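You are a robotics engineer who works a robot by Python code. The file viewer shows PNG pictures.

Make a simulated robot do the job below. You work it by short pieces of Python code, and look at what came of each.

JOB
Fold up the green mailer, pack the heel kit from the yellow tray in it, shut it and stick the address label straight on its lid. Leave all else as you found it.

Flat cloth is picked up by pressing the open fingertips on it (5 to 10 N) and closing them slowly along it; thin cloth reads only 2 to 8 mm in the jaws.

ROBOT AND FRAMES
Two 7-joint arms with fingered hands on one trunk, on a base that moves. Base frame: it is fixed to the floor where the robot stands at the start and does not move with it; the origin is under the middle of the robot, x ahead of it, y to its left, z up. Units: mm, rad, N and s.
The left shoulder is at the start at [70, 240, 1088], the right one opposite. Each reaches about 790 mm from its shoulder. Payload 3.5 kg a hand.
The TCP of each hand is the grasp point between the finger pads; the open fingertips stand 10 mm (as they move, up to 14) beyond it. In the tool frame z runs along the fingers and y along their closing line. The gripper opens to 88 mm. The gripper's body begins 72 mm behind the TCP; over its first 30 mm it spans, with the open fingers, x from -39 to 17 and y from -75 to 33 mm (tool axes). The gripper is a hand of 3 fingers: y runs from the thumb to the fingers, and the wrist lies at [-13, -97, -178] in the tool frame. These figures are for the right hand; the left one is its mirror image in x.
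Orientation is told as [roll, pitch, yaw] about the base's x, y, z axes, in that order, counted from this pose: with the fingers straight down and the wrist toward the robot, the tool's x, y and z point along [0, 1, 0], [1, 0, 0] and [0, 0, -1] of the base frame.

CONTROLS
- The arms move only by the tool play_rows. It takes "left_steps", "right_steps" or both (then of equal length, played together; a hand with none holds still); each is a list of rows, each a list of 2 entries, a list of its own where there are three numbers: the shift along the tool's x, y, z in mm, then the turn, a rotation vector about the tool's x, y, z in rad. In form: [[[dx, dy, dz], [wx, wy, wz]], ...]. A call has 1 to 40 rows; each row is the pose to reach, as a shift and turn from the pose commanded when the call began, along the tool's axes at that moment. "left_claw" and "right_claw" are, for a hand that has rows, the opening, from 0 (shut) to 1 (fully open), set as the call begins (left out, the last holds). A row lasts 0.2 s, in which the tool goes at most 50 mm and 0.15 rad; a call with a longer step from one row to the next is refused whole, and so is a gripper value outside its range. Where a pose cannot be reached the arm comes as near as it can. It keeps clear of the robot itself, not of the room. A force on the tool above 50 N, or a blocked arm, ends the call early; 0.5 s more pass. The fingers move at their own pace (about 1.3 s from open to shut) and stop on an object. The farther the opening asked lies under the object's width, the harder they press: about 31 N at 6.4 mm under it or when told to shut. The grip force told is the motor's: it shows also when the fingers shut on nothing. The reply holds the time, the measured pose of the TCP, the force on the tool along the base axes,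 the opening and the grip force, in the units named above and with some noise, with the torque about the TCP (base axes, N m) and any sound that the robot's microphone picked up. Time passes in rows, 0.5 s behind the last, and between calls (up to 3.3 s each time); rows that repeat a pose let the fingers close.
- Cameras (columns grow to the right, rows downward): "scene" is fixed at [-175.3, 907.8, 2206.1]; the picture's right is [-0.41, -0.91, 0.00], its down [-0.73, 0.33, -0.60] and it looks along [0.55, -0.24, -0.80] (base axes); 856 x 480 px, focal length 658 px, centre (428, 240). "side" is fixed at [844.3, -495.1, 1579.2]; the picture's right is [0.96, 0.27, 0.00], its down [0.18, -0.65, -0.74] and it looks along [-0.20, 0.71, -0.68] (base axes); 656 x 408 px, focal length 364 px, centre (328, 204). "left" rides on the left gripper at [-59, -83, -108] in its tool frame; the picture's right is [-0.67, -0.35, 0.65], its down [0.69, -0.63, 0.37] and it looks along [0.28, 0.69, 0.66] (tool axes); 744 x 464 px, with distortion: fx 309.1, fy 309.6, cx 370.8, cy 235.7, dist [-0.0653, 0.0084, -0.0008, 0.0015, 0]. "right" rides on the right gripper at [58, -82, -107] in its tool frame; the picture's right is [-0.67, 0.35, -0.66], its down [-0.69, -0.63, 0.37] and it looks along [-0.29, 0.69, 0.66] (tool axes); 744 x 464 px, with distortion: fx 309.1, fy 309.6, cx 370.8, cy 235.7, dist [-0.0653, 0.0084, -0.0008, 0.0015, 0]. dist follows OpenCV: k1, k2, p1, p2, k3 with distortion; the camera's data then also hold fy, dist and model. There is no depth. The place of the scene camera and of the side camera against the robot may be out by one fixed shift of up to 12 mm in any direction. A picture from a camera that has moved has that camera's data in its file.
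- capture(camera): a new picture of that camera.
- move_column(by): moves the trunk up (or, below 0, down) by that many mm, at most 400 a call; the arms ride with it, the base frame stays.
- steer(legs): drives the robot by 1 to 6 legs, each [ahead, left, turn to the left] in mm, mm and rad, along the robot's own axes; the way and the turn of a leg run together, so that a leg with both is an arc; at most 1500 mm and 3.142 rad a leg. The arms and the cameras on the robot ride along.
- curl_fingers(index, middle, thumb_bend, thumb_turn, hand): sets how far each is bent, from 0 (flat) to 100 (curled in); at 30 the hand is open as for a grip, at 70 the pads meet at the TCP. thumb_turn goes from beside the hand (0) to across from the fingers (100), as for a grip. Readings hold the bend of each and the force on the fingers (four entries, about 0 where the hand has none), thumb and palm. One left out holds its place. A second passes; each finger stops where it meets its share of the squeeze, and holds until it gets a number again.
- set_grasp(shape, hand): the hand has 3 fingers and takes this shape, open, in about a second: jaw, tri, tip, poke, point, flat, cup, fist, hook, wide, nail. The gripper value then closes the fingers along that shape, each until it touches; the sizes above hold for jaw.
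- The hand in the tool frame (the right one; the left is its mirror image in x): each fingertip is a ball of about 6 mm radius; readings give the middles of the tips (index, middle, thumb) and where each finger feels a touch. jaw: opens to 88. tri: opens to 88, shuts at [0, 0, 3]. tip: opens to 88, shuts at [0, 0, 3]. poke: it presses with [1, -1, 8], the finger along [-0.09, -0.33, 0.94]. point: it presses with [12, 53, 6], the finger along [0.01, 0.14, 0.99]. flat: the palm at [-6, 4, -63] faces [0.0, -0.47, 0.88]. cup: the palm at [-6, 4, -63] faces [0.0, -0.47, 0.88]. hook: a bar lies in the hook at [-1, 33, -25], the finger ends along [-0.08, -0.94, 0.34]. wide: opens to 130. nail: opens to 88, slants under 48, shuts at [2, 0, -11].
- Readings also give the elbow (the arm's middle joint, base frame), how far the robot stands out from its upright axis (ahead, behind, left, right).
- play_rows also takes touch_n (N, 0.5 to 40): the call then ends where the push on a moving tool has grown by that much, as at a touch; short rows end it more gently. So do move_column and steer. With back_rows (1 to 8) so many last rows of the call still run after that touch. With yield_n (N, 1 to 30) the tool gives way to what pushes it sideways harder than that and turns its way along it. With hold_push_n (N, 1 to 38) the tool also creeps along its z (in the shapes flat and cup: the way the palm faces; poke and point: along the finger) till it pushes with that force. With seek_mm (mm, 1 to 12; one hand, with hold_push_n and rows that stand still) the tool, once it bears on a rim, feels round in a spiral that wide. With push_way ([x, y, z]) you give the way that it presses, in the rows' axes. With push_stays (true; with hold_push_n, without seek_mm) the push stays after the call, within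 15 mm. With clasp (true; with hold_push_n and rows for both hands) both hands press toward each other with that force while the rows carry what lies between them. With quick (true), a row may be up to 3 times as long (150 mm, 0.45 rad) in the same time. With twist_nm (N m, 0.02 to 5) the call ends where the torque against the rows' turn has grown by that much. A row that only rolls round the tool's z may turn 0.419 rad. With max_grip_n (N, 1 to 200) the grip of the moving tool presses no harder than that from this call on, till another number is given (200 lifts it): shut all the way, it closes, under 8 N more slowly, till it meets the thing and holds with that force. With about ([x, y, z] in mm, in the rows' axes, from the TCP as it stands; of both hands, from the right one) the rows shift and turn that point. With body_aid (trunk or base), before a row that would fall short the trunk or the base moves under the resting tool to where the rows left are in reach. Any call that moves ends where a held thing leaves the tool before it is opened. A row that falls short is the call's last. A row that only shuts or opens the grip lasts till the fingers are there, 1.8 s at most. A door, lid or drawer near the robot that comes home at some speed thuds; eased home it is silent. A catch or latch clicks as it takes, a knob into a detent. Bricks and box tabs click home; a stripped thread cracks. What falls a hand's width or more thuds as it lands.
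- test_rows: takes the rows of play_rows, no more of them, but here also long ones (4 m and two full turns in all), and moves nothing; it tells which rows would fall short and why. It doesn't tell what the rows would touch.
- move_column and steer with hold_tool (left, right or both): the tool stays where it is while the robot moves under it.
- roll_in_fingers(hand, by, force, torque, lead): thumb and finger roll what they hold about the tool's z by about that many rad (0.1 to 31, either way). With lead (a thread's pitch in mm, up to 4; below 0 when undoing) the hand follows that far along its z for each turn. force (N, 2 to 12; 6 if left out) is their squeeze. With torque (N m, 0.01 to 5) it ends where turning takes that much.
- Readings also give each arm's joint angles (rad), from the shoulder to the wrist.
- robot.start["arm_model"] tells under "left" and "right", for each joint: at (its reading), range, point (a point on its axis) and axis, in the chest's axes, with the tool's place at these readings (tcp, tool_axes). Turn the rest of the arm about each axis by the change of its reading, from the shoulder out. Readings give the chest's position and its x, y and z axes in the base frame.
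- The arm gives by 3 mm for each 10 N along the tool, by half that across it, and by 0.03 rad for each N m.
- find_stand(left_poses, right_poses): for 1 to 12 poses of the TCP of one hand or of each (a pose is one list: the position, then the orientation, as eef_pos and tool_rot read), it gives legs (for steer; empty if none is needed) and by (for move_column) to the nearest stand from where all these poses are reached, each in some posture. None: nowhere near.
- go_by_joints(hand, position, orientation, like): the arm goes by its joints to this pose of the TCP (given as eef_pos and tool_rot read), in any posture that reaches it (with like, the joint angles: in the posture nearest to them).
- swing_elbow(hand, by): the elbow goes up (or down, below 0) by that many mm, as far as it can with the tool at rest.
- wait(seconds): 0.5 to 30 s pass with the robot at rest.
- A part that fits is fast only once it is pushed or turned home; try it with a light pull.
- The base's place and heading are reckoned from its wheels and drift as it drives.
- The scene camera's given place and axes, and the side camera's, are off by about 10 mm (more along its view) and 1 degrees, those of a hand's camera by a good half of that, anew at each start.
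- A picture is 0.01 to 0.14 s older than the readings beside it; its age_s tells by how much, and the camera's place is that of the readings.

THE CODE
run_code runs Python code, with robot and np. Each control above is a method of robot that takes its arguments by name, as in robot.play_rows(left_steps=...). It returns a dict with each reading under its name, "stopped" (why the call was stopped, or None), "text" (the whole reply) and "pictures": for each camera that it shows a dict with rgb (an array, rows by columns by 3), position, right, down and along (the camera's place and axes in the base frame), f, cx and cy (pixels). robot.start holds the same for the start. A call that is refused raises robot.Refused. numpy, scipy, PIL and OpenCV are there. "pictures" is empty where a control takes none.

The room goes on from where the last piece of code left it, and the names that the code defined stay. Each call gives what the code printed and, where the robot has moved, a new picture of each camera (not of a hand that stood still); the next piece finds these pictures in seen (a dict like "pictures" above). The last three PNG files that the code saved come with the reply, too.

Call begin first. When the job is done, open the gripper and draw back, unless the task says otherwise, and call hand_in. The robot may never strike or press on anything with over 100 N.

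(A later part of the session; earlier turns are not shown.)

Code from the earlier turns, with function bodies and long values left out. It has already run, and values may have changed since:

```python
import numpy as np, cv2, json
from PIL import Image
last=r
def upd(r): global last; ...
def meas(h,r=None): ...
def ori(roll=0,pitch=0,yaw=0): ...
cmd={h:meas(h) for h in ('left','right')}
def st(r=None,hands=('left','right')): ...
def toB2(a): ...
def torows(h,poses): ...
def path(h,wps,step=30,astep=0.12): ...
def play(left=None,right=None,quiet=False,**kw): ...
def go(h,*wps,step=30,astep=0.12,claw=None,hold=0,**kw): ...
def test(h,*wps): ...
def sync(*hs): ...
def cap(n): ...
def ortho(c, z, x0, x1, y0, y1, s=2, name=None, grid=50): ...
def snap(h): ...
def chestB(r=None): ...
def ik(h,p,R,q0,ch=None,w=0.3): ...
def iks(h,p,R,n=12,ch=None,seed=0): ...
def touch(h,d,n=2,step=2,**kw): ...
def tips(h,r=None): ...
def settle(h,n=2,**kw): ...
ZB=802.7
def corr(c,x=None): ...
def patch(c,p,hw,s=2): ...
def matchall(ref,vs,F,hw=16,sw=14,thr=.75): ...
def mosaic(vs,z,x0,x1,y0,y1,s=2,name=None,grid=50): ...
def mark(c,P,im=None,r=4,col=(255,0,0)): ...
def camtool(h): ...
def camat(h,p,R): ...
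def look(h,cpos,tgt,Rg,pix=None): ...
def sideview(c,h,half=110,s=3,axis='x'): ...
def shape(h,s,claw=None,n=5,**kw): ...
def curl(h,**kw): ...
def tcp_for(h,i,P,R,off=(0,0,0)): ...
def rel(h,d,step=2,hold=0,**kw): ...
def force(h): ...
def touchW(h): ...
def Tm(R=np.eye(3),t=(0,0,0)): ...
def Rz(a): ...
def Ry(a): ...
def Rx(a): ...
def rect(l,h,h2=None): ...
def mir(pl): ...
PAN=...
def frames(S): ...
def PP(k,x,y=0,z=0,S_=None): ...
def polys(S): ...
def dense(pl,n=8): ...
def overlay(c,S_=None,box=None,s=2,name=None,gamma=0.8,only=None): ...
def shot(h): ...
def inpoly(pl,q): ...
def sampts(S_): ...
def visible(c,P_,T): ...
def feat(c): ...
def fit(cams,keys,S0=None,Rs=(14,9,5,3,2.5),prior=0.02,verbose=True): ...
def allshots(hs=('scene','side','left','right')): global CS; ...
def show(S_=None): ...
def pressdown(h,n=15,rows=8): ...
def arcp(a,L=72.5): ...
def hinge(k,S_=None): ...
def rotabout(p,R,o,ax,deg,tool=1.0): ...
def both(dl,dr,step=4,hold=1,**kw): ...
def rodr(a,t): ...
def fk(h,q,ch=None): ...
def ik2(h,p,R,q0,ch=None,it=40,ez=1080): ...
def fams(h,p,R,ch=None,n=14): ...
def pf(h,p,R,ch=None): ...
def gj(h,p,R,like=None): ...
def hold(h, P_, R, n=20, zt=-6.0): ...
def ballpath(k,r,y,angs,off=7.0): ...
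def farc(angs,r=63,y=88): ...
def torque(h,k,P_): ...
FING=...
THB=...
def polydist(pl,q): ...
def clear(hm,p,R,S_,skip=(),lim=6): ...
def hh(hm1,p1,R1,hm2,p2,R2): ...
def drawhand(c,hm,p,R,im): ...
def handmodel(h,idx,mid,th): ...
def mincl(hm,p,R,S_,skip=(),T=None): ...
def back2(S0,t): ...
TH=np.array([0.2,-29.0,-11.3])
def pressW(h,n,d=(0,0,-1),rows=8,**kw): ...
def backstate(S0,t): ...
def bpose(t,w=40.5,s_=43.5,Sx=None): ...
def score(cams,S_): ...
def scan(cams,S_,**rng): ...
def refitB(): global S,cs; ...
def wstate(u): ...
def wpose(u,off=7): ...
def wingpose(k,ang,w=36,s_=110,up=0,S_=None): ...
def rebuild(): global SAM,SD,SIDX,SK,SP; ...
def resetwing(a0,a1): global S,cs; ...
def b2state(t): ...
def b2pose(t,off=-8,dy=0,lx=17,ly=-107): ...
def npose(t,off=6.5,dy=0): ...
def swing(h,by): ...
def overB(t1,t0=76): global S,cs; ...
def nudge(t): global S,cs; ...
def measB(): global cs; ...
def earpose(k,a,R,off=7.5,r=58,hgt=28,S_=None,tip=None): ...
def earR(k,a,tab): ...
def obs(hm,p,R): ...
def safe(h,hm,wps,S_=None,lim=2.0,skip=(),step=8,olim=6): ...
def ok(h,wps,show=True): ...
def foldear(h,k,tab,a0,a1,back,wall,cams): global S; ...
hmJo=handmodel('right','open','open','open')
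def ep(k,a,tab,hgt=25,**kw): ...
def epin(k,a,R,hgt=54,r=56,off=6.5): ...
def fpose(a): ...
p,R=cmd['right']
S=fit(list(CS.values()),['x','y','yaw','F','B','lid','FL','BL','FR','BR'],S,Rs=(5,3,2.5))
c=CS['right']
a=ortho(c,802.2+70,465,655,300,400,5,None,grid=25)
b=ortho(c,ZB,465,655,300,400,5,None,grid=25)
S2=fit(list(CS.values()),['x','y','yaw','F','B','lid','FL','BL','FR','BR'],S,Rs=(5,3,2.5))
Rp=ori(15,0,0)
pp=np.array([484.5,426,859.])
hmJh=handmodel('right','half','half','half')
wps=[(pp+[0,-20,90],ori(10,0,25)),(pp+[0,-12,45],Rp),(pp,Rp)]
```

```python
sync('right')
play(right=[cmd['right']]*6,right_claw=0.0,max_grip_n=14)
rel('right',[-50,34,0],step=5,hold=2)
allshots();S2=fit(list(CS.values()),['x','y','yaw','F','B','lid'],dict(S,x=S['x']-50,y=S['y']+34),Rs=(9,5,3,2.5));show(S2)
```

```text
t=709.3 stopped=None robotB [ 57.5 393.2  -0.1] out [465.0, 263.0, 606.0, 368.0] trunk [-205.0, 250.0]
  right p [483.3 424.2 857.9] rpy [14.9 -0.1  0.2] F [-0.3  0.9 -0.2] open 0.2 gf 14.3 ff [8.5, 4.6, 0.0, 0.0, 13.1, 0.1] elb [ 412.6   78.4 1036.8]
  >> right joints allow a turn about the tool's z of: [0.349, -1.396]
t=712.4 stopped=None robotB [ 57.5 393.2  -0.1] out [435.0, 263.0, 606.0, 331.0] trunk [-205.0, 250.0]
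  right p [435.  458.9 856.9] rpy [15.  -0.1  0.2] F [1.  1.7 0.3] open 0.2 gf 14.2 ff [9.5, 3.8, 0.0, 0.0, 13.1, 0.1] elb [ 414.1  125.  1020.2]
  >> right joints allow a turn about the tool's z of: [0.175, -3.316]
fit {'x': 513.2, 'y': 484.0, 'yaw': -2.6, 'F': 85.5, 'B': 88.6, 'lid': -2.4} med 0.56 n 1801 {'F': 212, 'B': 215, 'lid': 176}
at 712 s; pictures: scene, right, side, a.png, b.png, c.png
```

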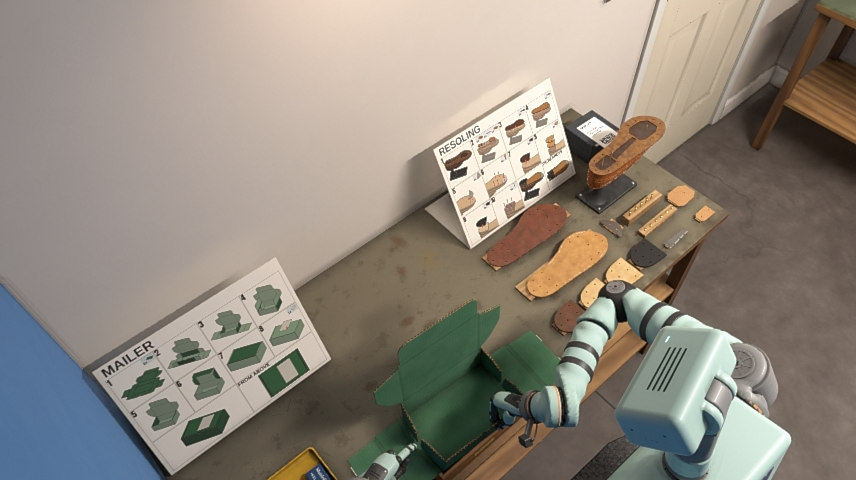

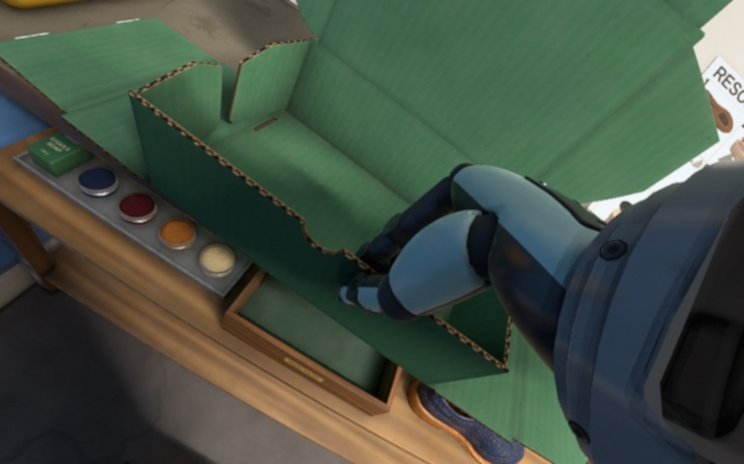

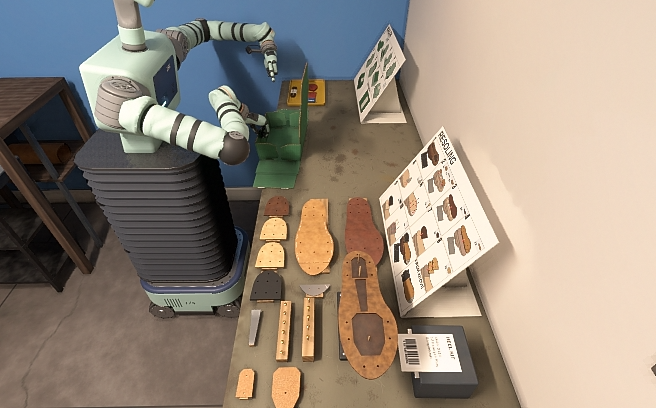

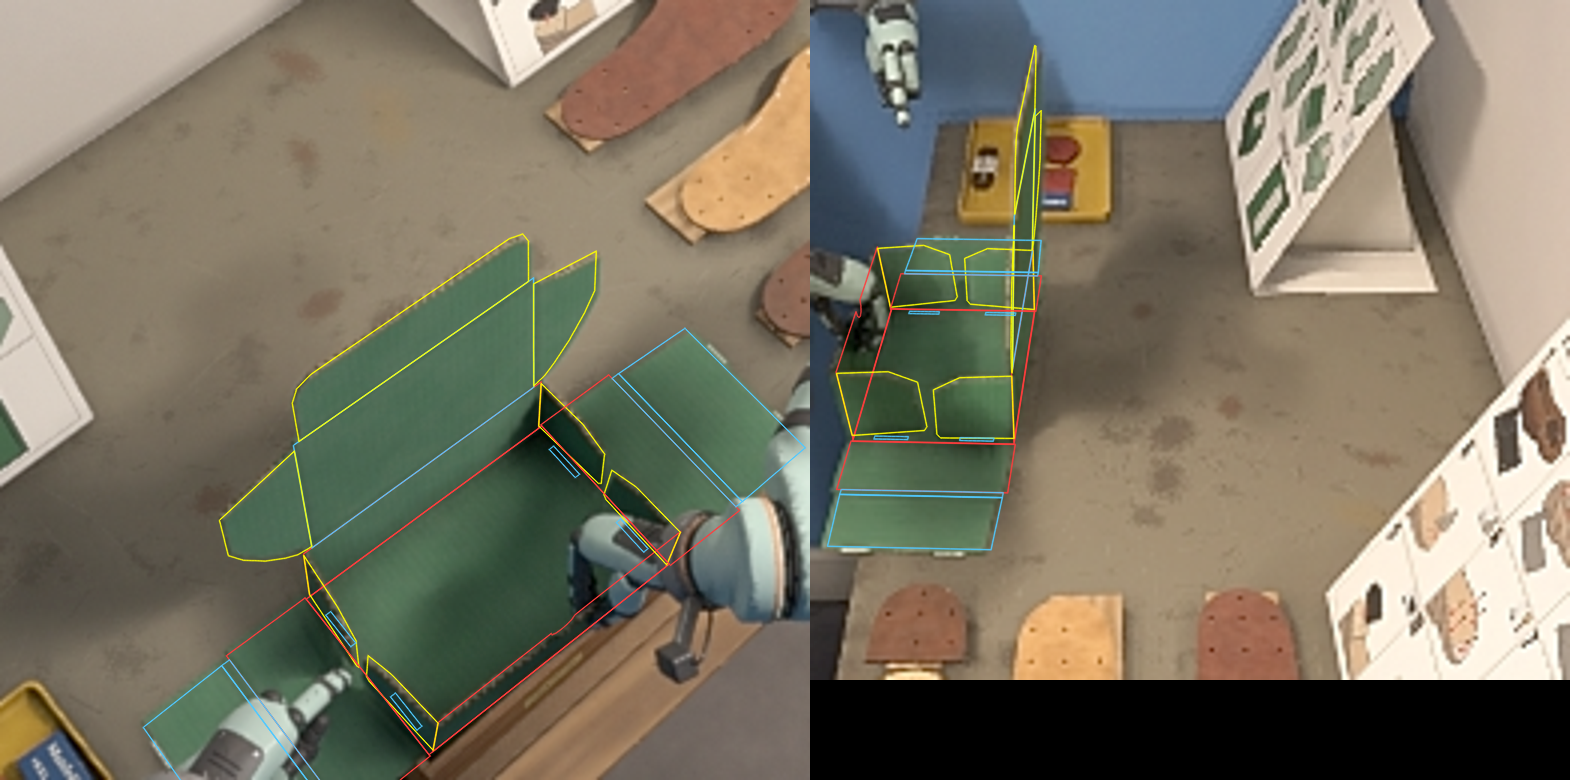

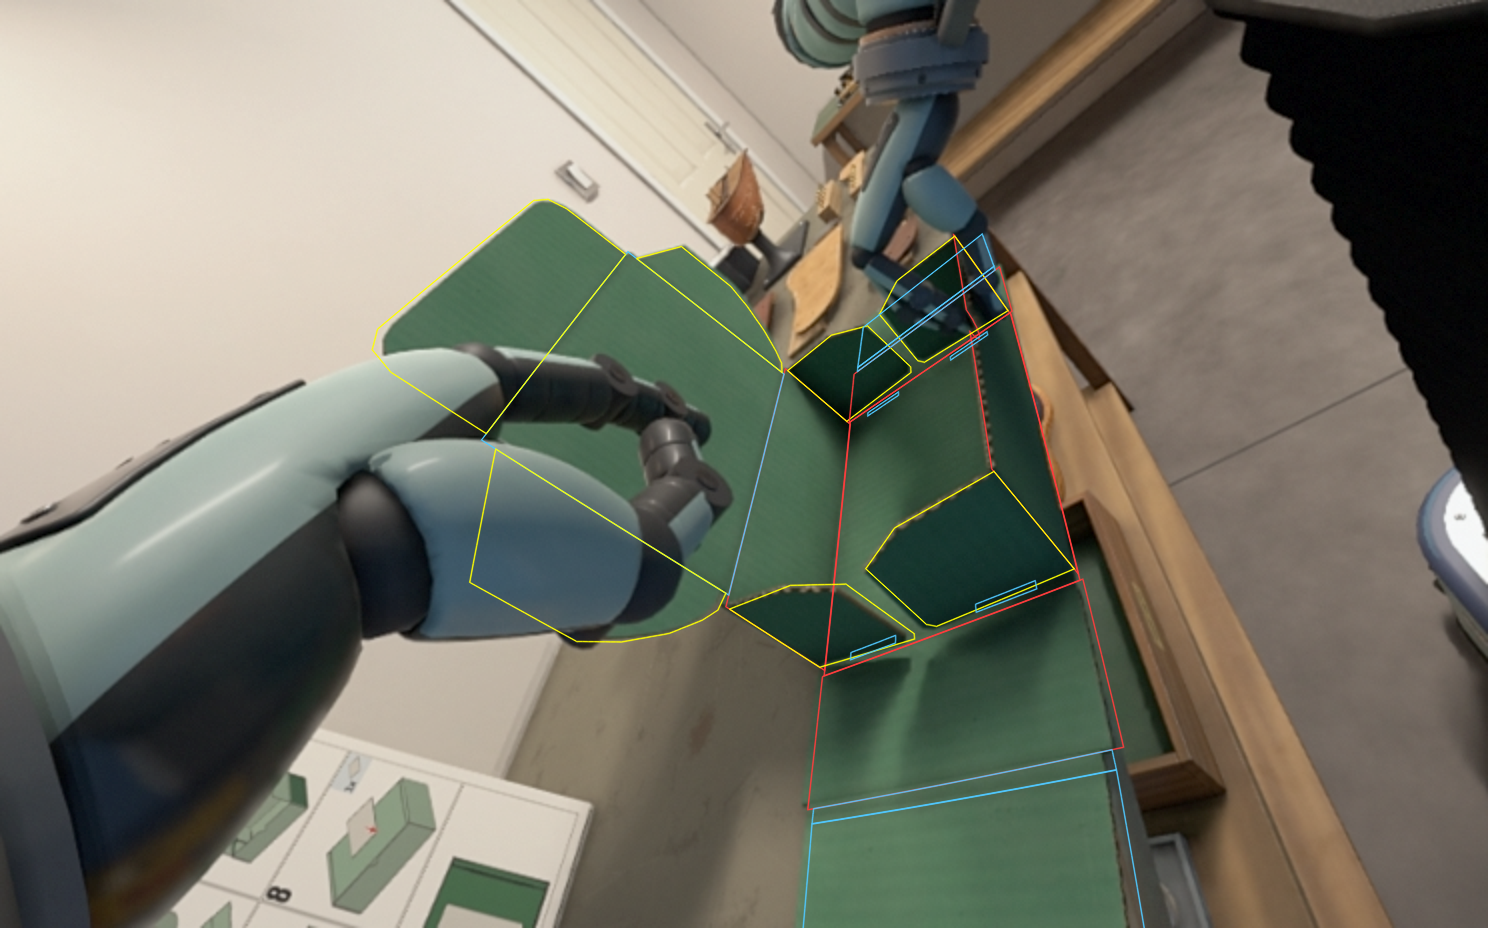

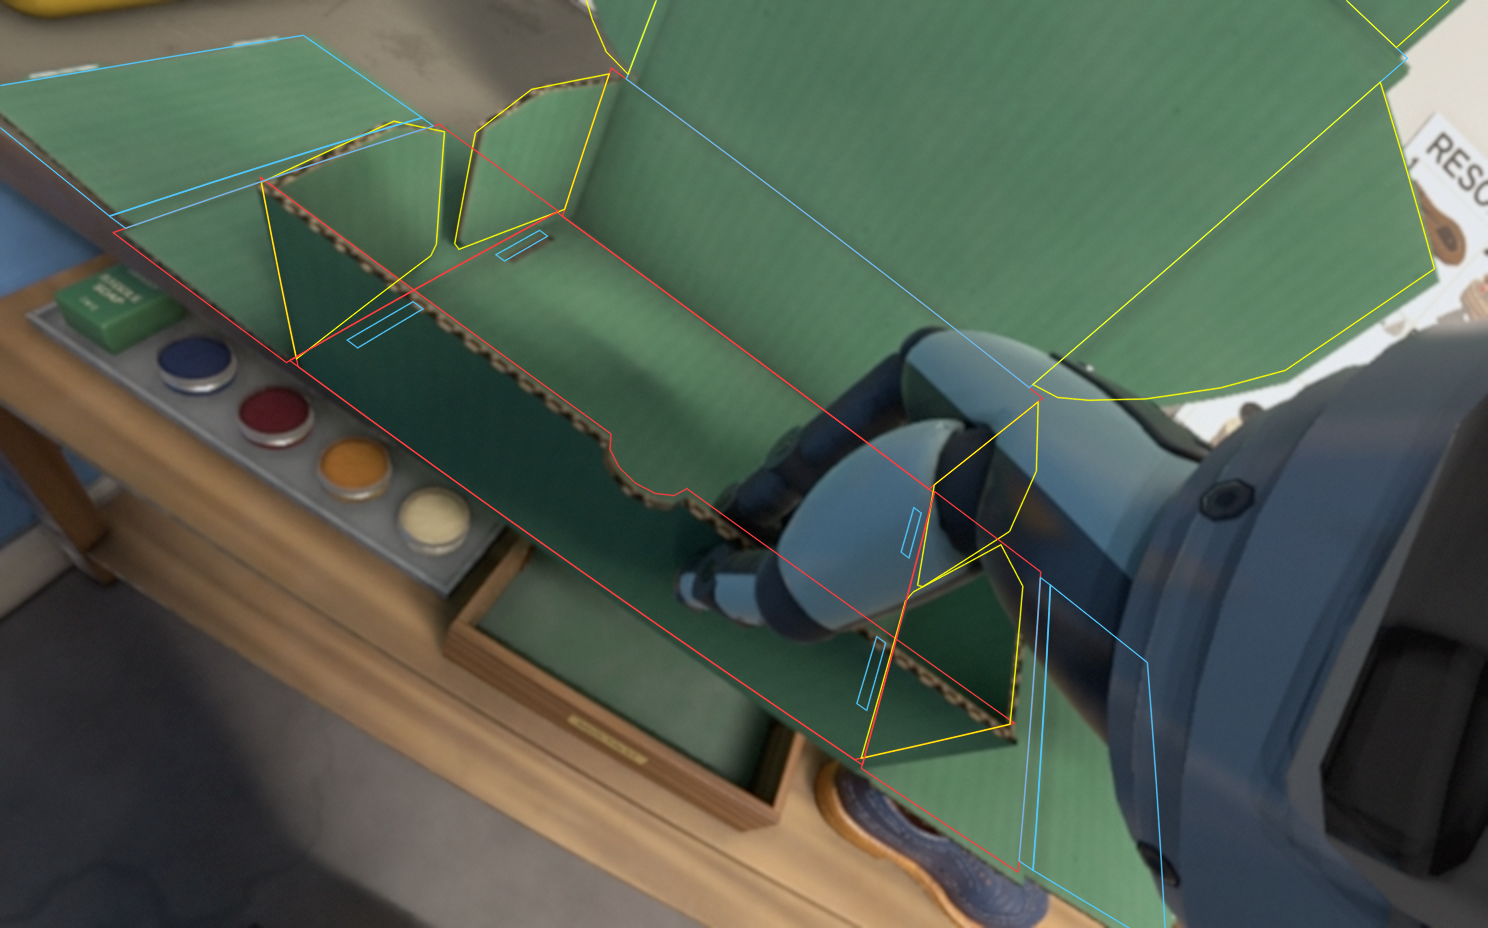

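```python
S=dict(S2)
settle('right',4,right_claw=0.5)
p,R=cmd['right'];wps=[(p+[0,-12,45],R),([450,380,960],ori(5,0,40)),([470,300,960],ori(0,-15,80))]
safe('right',hmJh,wps);go('right',*wps,step=25,quiet=True)
shape('left','jaw',0.6,n=4)
def jawmodel(h,c):
    ks=[0,.3,.5,1]
    F_=[np.array(FING[k],float) for k in('shut','j3','half','open')];F_[0]=F_[0]+[[6,0],[6,0],[6,0]];T_=[np.array(THB[k],float) for k in('shut','j3','half','open')]
    def ip(A):
        i=min(np.searchsorted(ks,c,'right')-1,2);t=(c-ks[i])/(ks[i+1]-ks[i]);return (A[i]*(1-t)+A[i+1]*t).tolist()
    f_=ip(F_);return handmodel(h,f_,f_,ip(T_))
hmL=jawmodel('left',0.6);print(last['left_fingertips'])
allshots();S=fit(list(CS.values()),['x','y','yaw','F','B','lid'],S,Rs=(5,3,2.5))
Rh=ori(0,-3,-85);ph=PP('base',-5,58);ph[2]=ZB+9
print(ph,clear(hmL,ph,Rh,S,lim=25))
wps=[([ph[0]-10,ph[1]+40,950],Rh),([ph[0],ph[1],915],Rh),(ph+[0,0,10],Rh)]
safe('left',hmL,wps);go('left',*wps,step=22,hold=1,quiet=True)
touch('left',[0,0,-18],3,step=1.5,quiet=True)
play(left=[cmd['left']]*7,hold_push_n=17,push_stays=True)
allshots();S=fit(list(CS.values()),['x','y','yaw','F','B','lid','FR','BR'],S,Rs=(5,3,2.5));show(S)
```

```text
min clearance 19.6 (156.4, 'soles', 'thtip')
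[[-4.0, 31.7, 3.5], [8.4, 31.4, 2.9], [-0.8, -32.8, 3.0]]
fit {'x': 512.8, 'y': 483.1, 'yaw': -3.1, 'F': 85.5, 'B': 88.1, 'lid': -3.0} med 0.45 n 2141 {'F': 240, 'B': 234, 'lid': 207}
[510.9 541.3 811.7] {'midtip/base': 2.1, 'thtip/base': -0.7, 'idx/base': 11.6, 'th/base': 13.4, 'mid/base': 11.6, 'idxtip/base': 2.1, 'th/FL': 14.4, 'thtip/FL': 16.2, 'thm/FL': 12.0, 'th/BL': 19.5, 'thtip/BL': 20.9, 'thm/BL': 16.6, 'th/L': 21.4, 'thtip/L': 19.7, 'midtip/table': 3.8, 'thtip/table': 1.0, 'idx/table': 13.3, 'th/table': 15.1, 'mid/table': 13.3, 'idxtip/table': 3.8}
min clearance 9.3 (145.5, 'tray', 'thtip')
t=728.6 stopped=None robotB [ 57.5 393.2  -0.1] out [513.0, 263.0, 523.0, 546.0] trunk [-205.0, 250.0]
  left p [510.  539.8 813.9] rpy [ -0.1  -1.8 -84.8] F [-1.5  0.8 18.2] open 55.1 gf 0.0 ff [0.0, 0.0, 0.0, 0.1, 18.5, 0.0] elb [303.  842.6 996.1]
  >> left joints allow a turn about the tool's z of: [3.84, -2.618]
fit {'x': 512.7, 'y': 483.0, 'yaw': -3.2, 'F': 85.9, 'B': 88.1, 'lid': -3.2, 'FR': 91.2, 'BR': 87.3} med 0.5 n 1682 {'F': 227, 'B': 193, 'lid': 178, 'FR': 119, 'BR': 105}
at 729 s; pictures: scene, right, left, side, a.png, b.png, c.png
```

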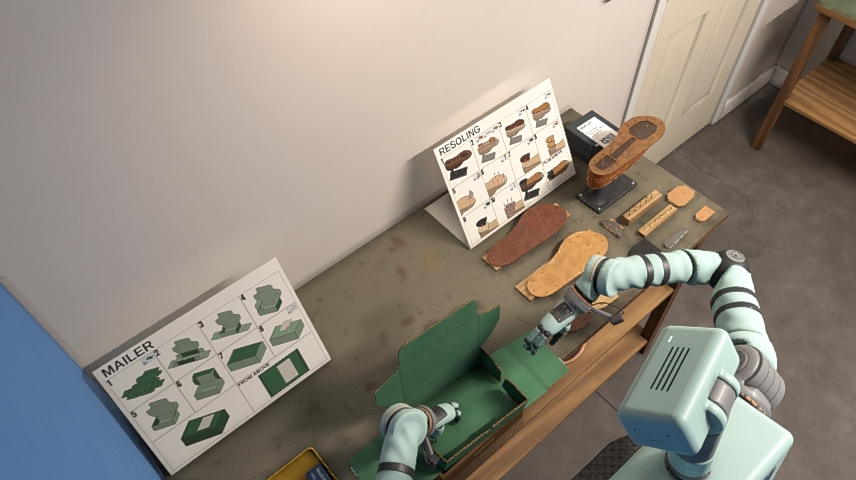

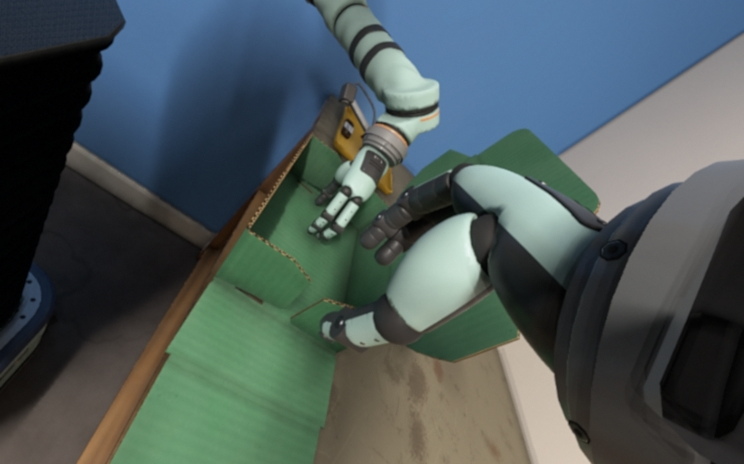

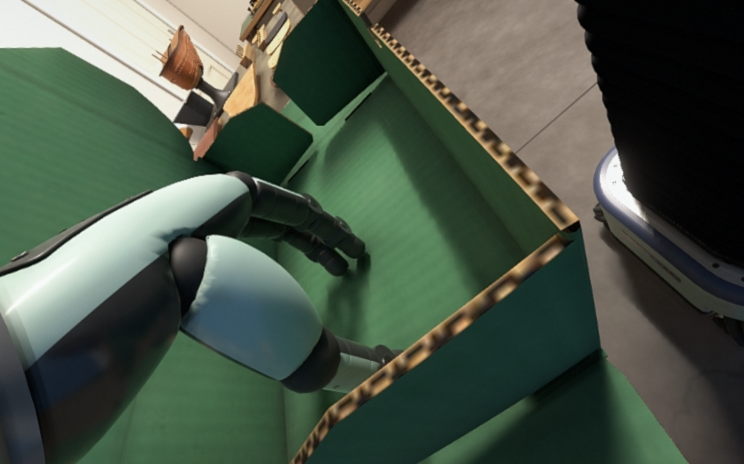

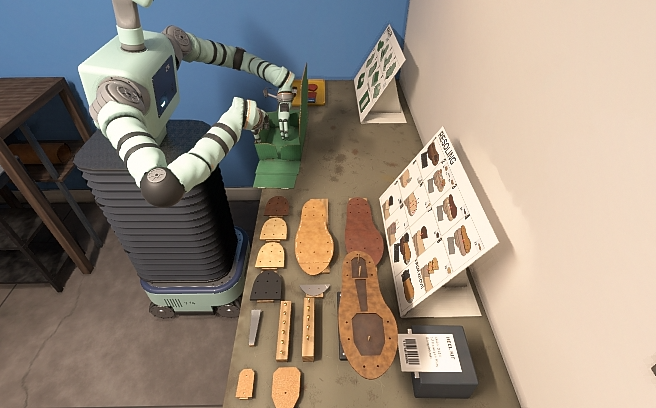

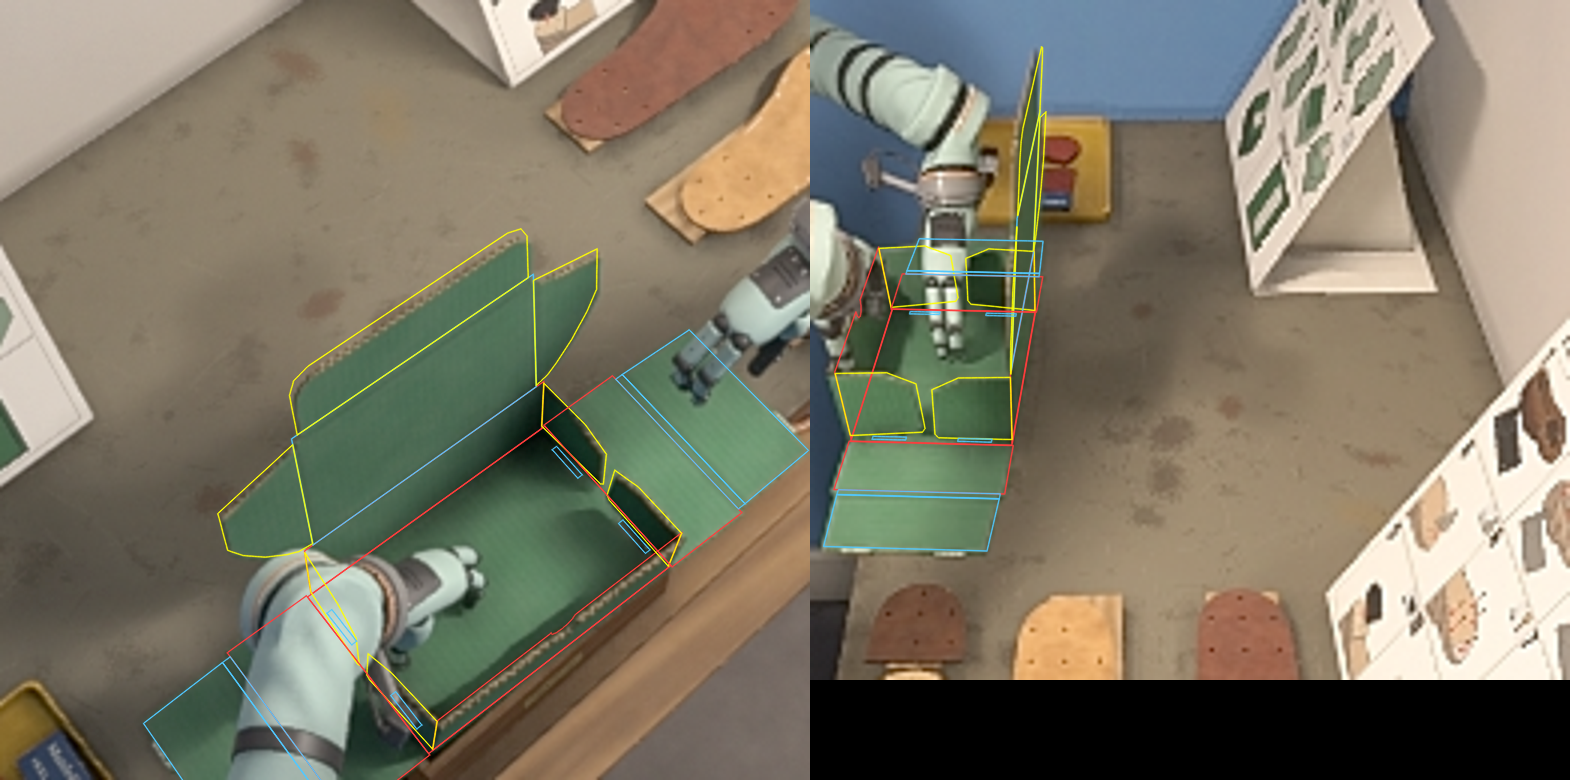

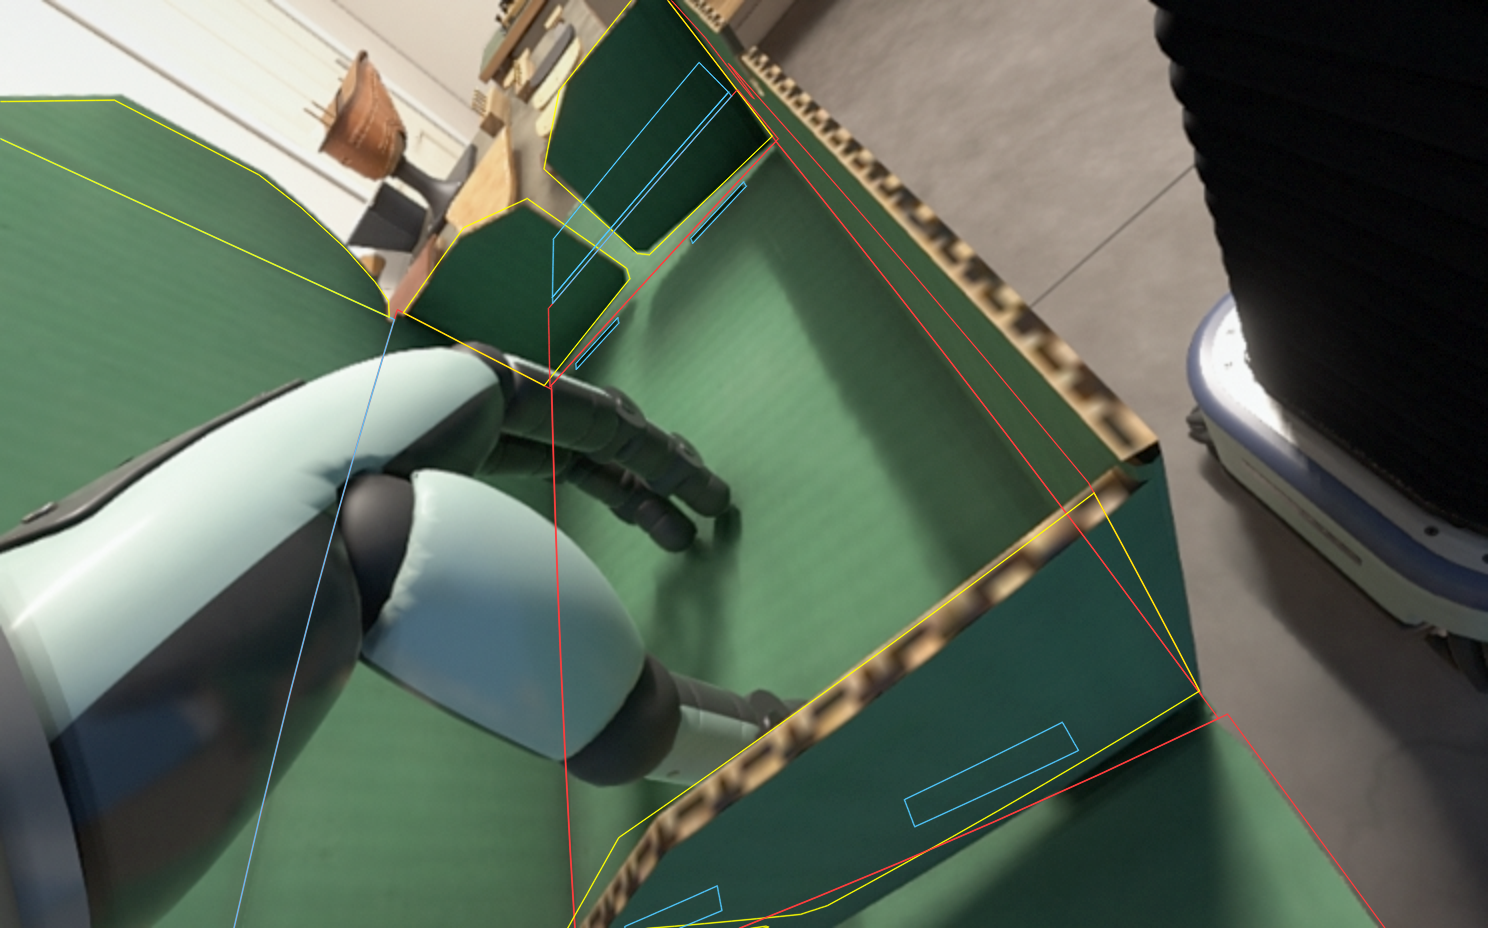

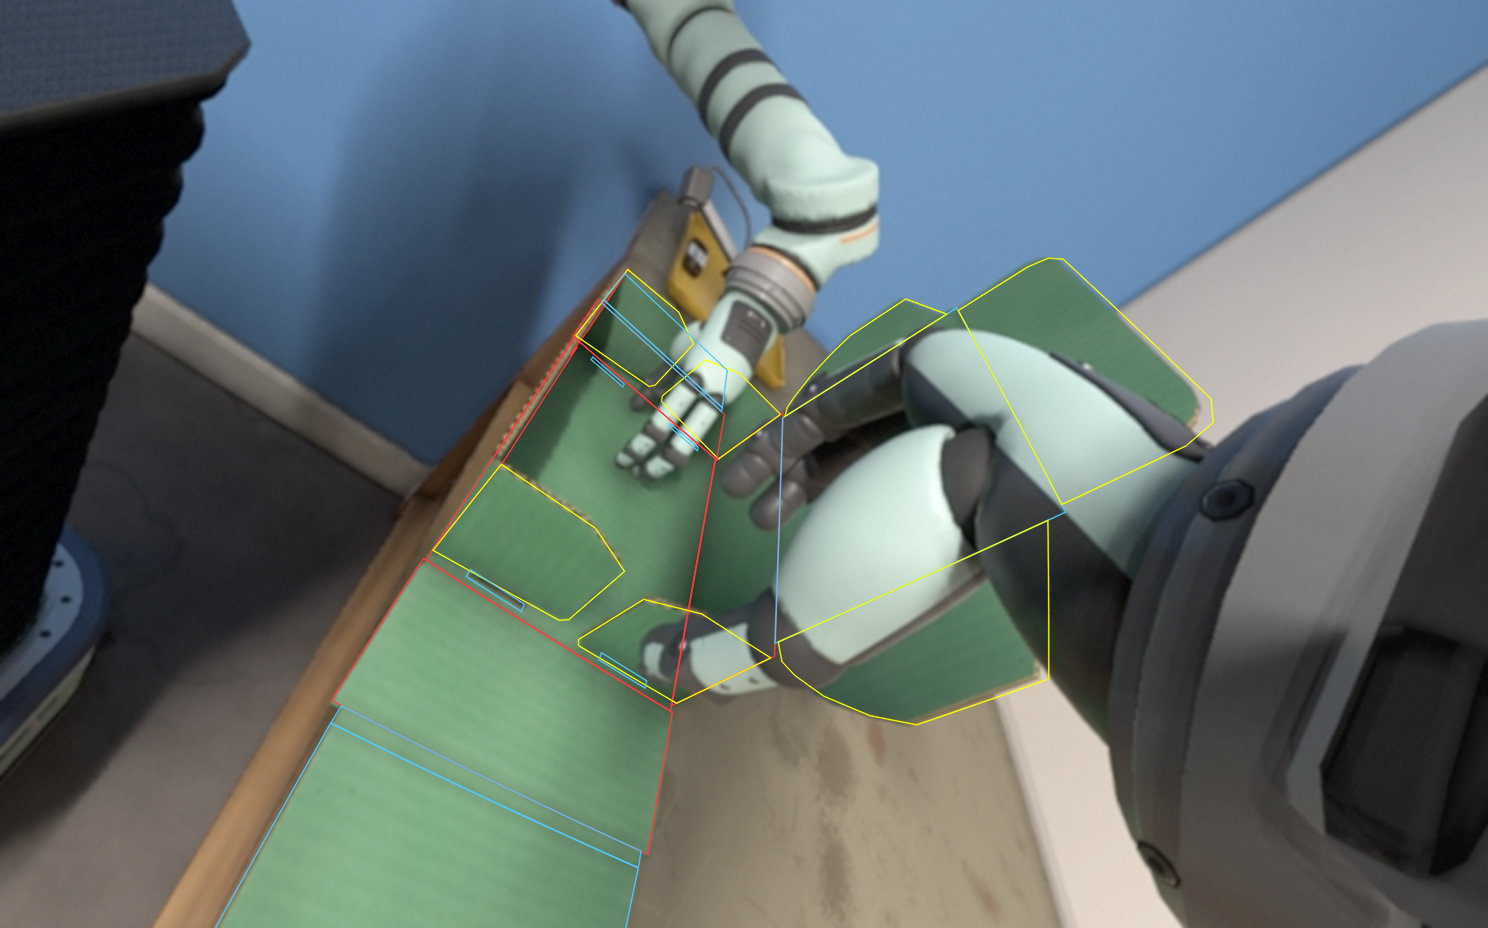

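```python
p,R=cmd['left'];Rq=ori(0,2.0,-85)
play(left=[(p,ori(0,0,-85)),(p-[0,0,1],Rq)]+[(p-[0,0,1],Rq)]*5,hold_push_n=18,push_stays=True)
MID=np.array(last['right_fingertips'][1]);print(last['right_fingertips'])
Rb=ori(0,-5,87)
def e2(a): return earpose('FR',a,Rb,off=-6.2,r=55,hgt=54,tip=MID)
for a in (103,91,83): p,R=e2(a);print(a,np.round(p),clear(hmJh,p,R,dict(S,FR=min(a,91.2)),lim=10))
p0,R0=e2(103);wps=[(p0+[0,0,50],R0),(p0,R0)]
safe('right',hmJh,wps);go('right',*wps,step=20,hold=2,quiet=True)
play(right=[e2(a) for a in np.linspace(103,82,6)[1:]]+[e2(82)]*3)
play(right=[e2(92),e2(101)],quiet=True);rel('right',[0,0,45],step=15,quiet=True)
go('right',([500,425,975],ori(0,0,60)),hold=2)
allshots();c=CS['right']
a=ortho(c,802.2+70,420,610,330,430,5,None,grid=25);Image.fromarray(a).save('a.png')
S=fit(list(CS.values()),['x','y','yaw','F','B','lid','FR','BR'],dict(S,FR=85),Rs=(5,3,2.5))
```

```text
t=730.5 stopped=None robotB [ 57.5 393.2  -0.1] out [513.0, 263.0, 521.0, 545.0] trunk [-205.0, 250.0]
  left p [510.  538.4 811.2] rpy [  0.   -0.1 -85.4] F [-3.7  0.6 19.1] open 49.6 gf 0.0 ff [6.0, 8.2, 0.0, 0.0, 4.9, 0.0] elb [308.7 839.6 996.8]
  >> left joints allow a turn about the tool's z of: [3.84, -2.618]
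[[5.0, 28.1, 3.2], [-8.9, 27.8, 2.4], [-0.3, -29.3, 2.3]]
103 [471. 362. 860.] {}
91 [473. 351. 860.] {'idx/FR': 9.0, 'mid/FR': 8.8, 'midtip/FR': 0.2, 'idxtip/FR': 0.3}
83 [473. 343. 860.] {'idx/FR': 7.2, 'mid/FR': 9.0, 'midtip/FR': 0.2, 'idxtip/FR': -1.5}
min clearance 11.3 (157.0, 'soles', 'thtip')
t=735.6 stopped=None robotB [ 57.5 393.2  -0.1] out [512.0, 263.0, 522.0, 487.0] trunk [-205.0, 250.0]
  right p [473.7 342.6 860.7] rpy [ 0.2 -5.  86.5] F [-0.3 -0.4 -0.3] open 43.3 gf 0.1 ff [0.1, 0.1, 0.0, 0.0, 0.0, 0.0] elb [ 350.   -26.2 1016.2]
  >> right joints allow a turn about the tool's z of: [1.745, -4.189]
t=739.1 stopped=None robotB [ 57.5 393.2  -0.1] out [512.0, 263.0, 523.0, 401.0] trunk [-205.0, 250.0]
  right p [501. 426. 977.] rpy [ 0.2 -0.5 59.3] F [0.1 0.3 0.6] open 43.3 gf 0.1 ff [0.0, 0.0, 0.0, 0.0, 0.0, 0.0] elb [ 420.    51.4 1109.2]
  >> right joints allow a turn about the tool's z of: [1.92, -1.745]
fit {'x': 513.0, 'y': 483.3, 'yaw': -3.2, 'F': 84.5, 'B': 89.5, 'lid': -4.8, 'FR': 83.7, 'BR': 86.8} med 0.52 n 1842 {'F': 269, 'B': 216, 'lid': 244, 'FR': 117, 'BR': 95}
at 739 s; pictures: scene, right, side, a.png
```

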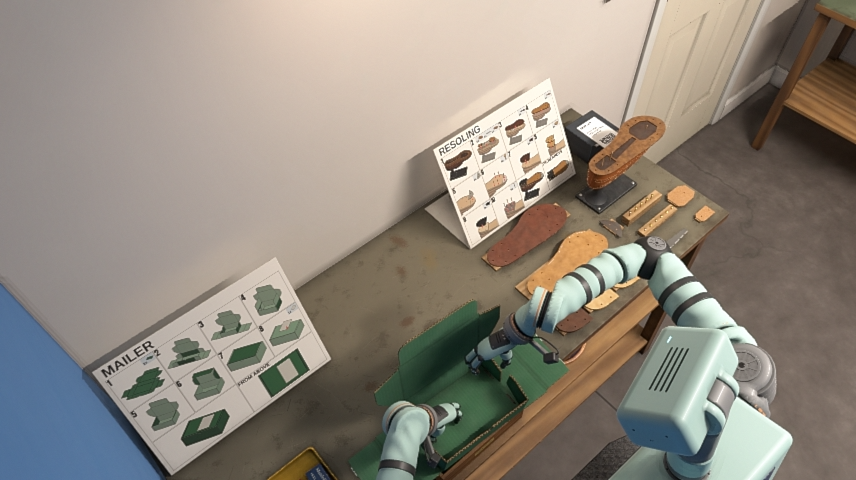

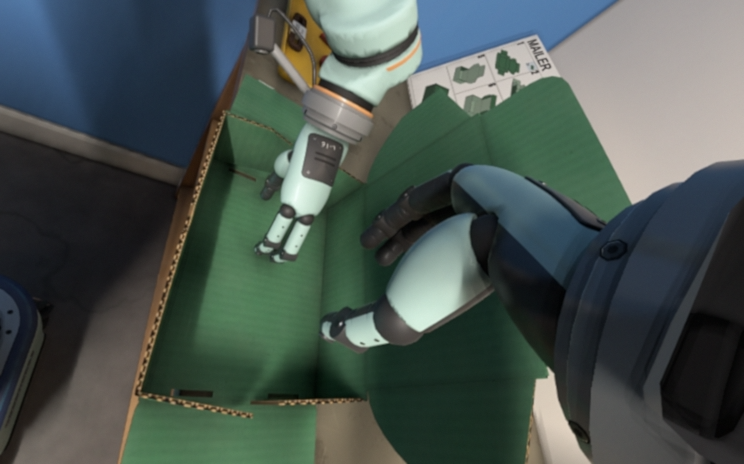

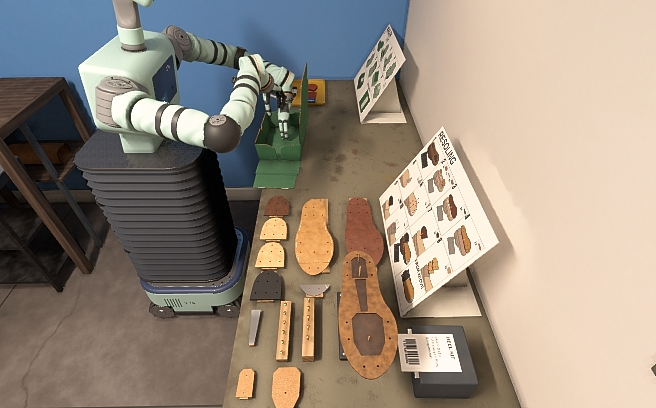

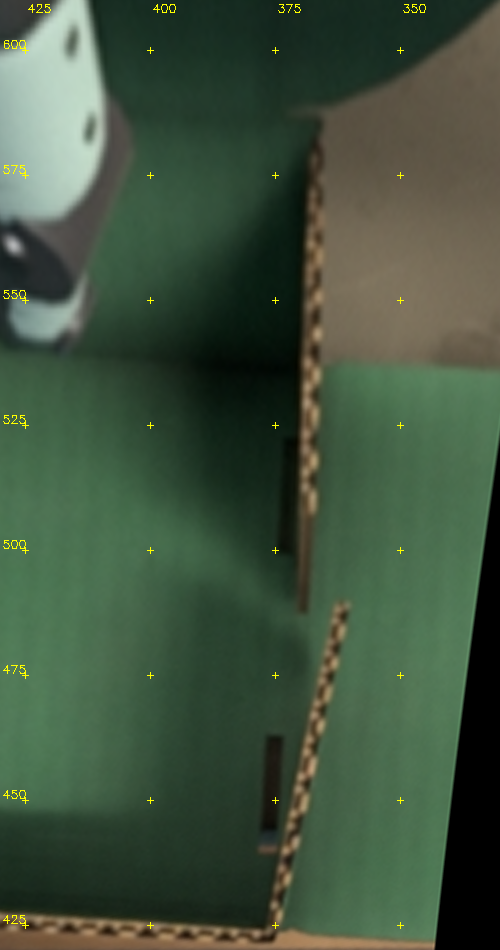

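```python
S.update(FR=82,F=85,B=88.5,lid=-3.5)
inner=[(0,-71.5),(71,-69),(71,-55),(75.5,-53),(75.5,-26),(71,-24),(71,24),(75.5,26),(75.5,53),(71,55),(71,69),(0,71.5)]
for k in('Li','Ri'): PAN[k]=[*PAN[k][:3],inner]
rebuild()
hmN=handmodel('right','nail','nail','nail');hmNL=handmodel('left','nail','nail','nail')
def stA(sd,t,S_=None):
    # t: 0..1 elastic rise, beyond that the outer wall's angle
    d=np.clip(t/47.,0,1)
    return dict(S_ or S,**{sd:min(t,90),sd+'r':22*d+max(t-90,0)/2,sd+'i':19*d+max(t-90,0)/2})
def poseA(sd,t,s=None,y=None,pit=None,off=8.5):
    sg=1 if sd=='R' else -1
    s=np.interp(t,[0,15,45,90],[62,61,56,52]) if s is None else s
    y=np.interp(t,[0,15,60],[-59,-59,-40]) if y is None else y
    pit=np.interp(t,[0,30,90],[-30,-30,-22]) if pit is None else pit
    R=ori(0,pit,sg*88+S['yaw']*0)
    return PP(sd+'i',s,sg*y,-off,stA(sd,t))-R@(np.array(TH)*[sg,1,1]),R
print(TH)
for t in (0,5,10,20,30,45,60,75,90,100):
    p,R=poseA('R',t);print(t,np.round(p),clear(hmN,p,R,stA('R',t),lim=9),obs(hmN,p,R),hh(hmN,p,R,hmL,*meas('left')))
```

```text
[  0.2 -29.  -11.3]
0 [441. 260. 798.] {'th/Ri': 0.1, 'thtip/Ri': 0.4} (19.0, 'soles', 'flange') (203.0, 'mid', 'idx')
5 [441. 260. 816.] {'th/Ri': 1.0, 'thtip/Ri': 0.4} (35.9, 'soles', 'flange') (203.0, 'mid', 'idx')
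10 [441. 262. 833.] {'th/Ri': 2.6, 'thtip/Ri': 0.5} (46.8, 'soles', 'thm') (202.0, 'mid', 'idx')
20 [444. 274. 865.] {'th/Ri': 5.7, 'thtip/Ri': 0.6} (64.5, 'soles', 'th') (196.7, 'mid', 'idx')
30 [449. 293. 892.] {'thtip/Ri': 0.8} (91.5, 'soles', 'th') (186.4, 'mid', 'idx')
45 [458. 332. 918.] {'thtip/Ri': 1.0} (137.4, 'soles', 'th') (157.1, 'mid', 'idx')
60 [466. 365. 930.] {'thtip/Ri': 1.1} (171.1, 'soles', 'th') (131.7, 'mid', 'idx')
75 [468. 398. 932.] {'thtip/Ri': 1.2} (194.4, 'soles', 'wrist') (106.6, 'mid', 'idx')
90 [470. 430. 926.] {'thtip/Ri': 1.2} (207.5, 'soles', 'wrist') (80.1, 'mid', 'palm')
100 [470. 438. 921.] {'th/Ri': 8.3, 'thtip/Ri': 1.3} (205.9, 'soles', 'wrist') (71.1, 'mid', 'palm')
at 739 s; pictures: none, as the robot has not moved
```

```python
def poseA(sd,t,s=None,y=None,pit=None,off=8.5):
    sg=1 if sd=='R' else -1
    s=np.interp(t,[0,15,45,90],[62.5,61,56,52]) if s is None else s
    y=np.interp(t,[0,15,60],[-60,-58,-35]) if y is None else y
    pit=np.interp(t,[0,30,90],[-36,-32,-22]) if pit is None else pit
    R=ori(0,pit,sg*np.interp(t,[0,45],[80,87]))
    return PP(sd+'i',s,sg*y,-off,stA(sd,t))-R@(np.array(TH)*[sg,1,1]),R
for t in (0,5,10,20):
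    p,R=poseA('R',t);print(t,np.round(p),clear(hmN,p,R,stA('R',t),lim=12),obs(hmN,p,R))
go('right',([450,280,950],ori(0,-25,78)),quiet=True)
shape('right','nail',0.5,n=4);print(last['right_fingertips'])
p0,R0=poseA('R',0,s=90,off=12.5)
wps=[(p0+[0,0,60],R0),(p0,R0)]
safe('right',hmN,wps);assert ok('right',wps+[poseA('R',t) for t in range(0,101,10)])
go('right',*wps,step=15,hold=2)
allshots();S=fit(list(CS.values()),['x','y','yaw'],S,Rs=(4,3,2.5));show(S)
```

```text
0 [444. 258. 802.] {'th/Ri': 3.7, 'thtip/Ri': 0.4} (18.7, 'soles', 'flange')
5 [444. 258. 819.] {'th/Ri': 3.9, 'thtip/Ri': 0.4} (32.2, 'soles', 'flange')
10 [445. 261. 835.] {'th/Ri': 4.7, 'thtip/Ri': 0.5} (45.6, 'soles', 'thm')
20 [448. 273. 867.] {'th/Ri': 6.7, 'thtip/Ri': 0.6, 'thm/Ri': 12.0} (64.4, 'soles', 'th')
[[0.5, 28.4, -10.8], [-8.3, -3.1, -38.9], [0.5, -29.5, -11.3]]
min clearance 9.7 (17.2, 'soles', 'flange')
t=747.0 stopped=None robotB [ 57.5 393.2  -0.1] out [512.0, 263.0, 521.0, 546.0] trunk [-205.0, 250.0]
  right p [441.8 231.1 798. ] rpy [  0.1 -36.3  79.4] F [-0.1  0.4  0.4] open 43.3 gf 0.1 ff [0.1, 0.0, 0.0, 0.0, 0.0, 0.1] elb [164.9 -78.5 929.6]
  >> right joints allow a turn about the tool's z of: [0.698, -3.491]
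fit {'x': 513.1, 'y': 482.9, 'yaw': -3.4} med 0.51 n 1633 {}
at 747 s; pictures: scene, right, side, a.png, b.png, c.png
```

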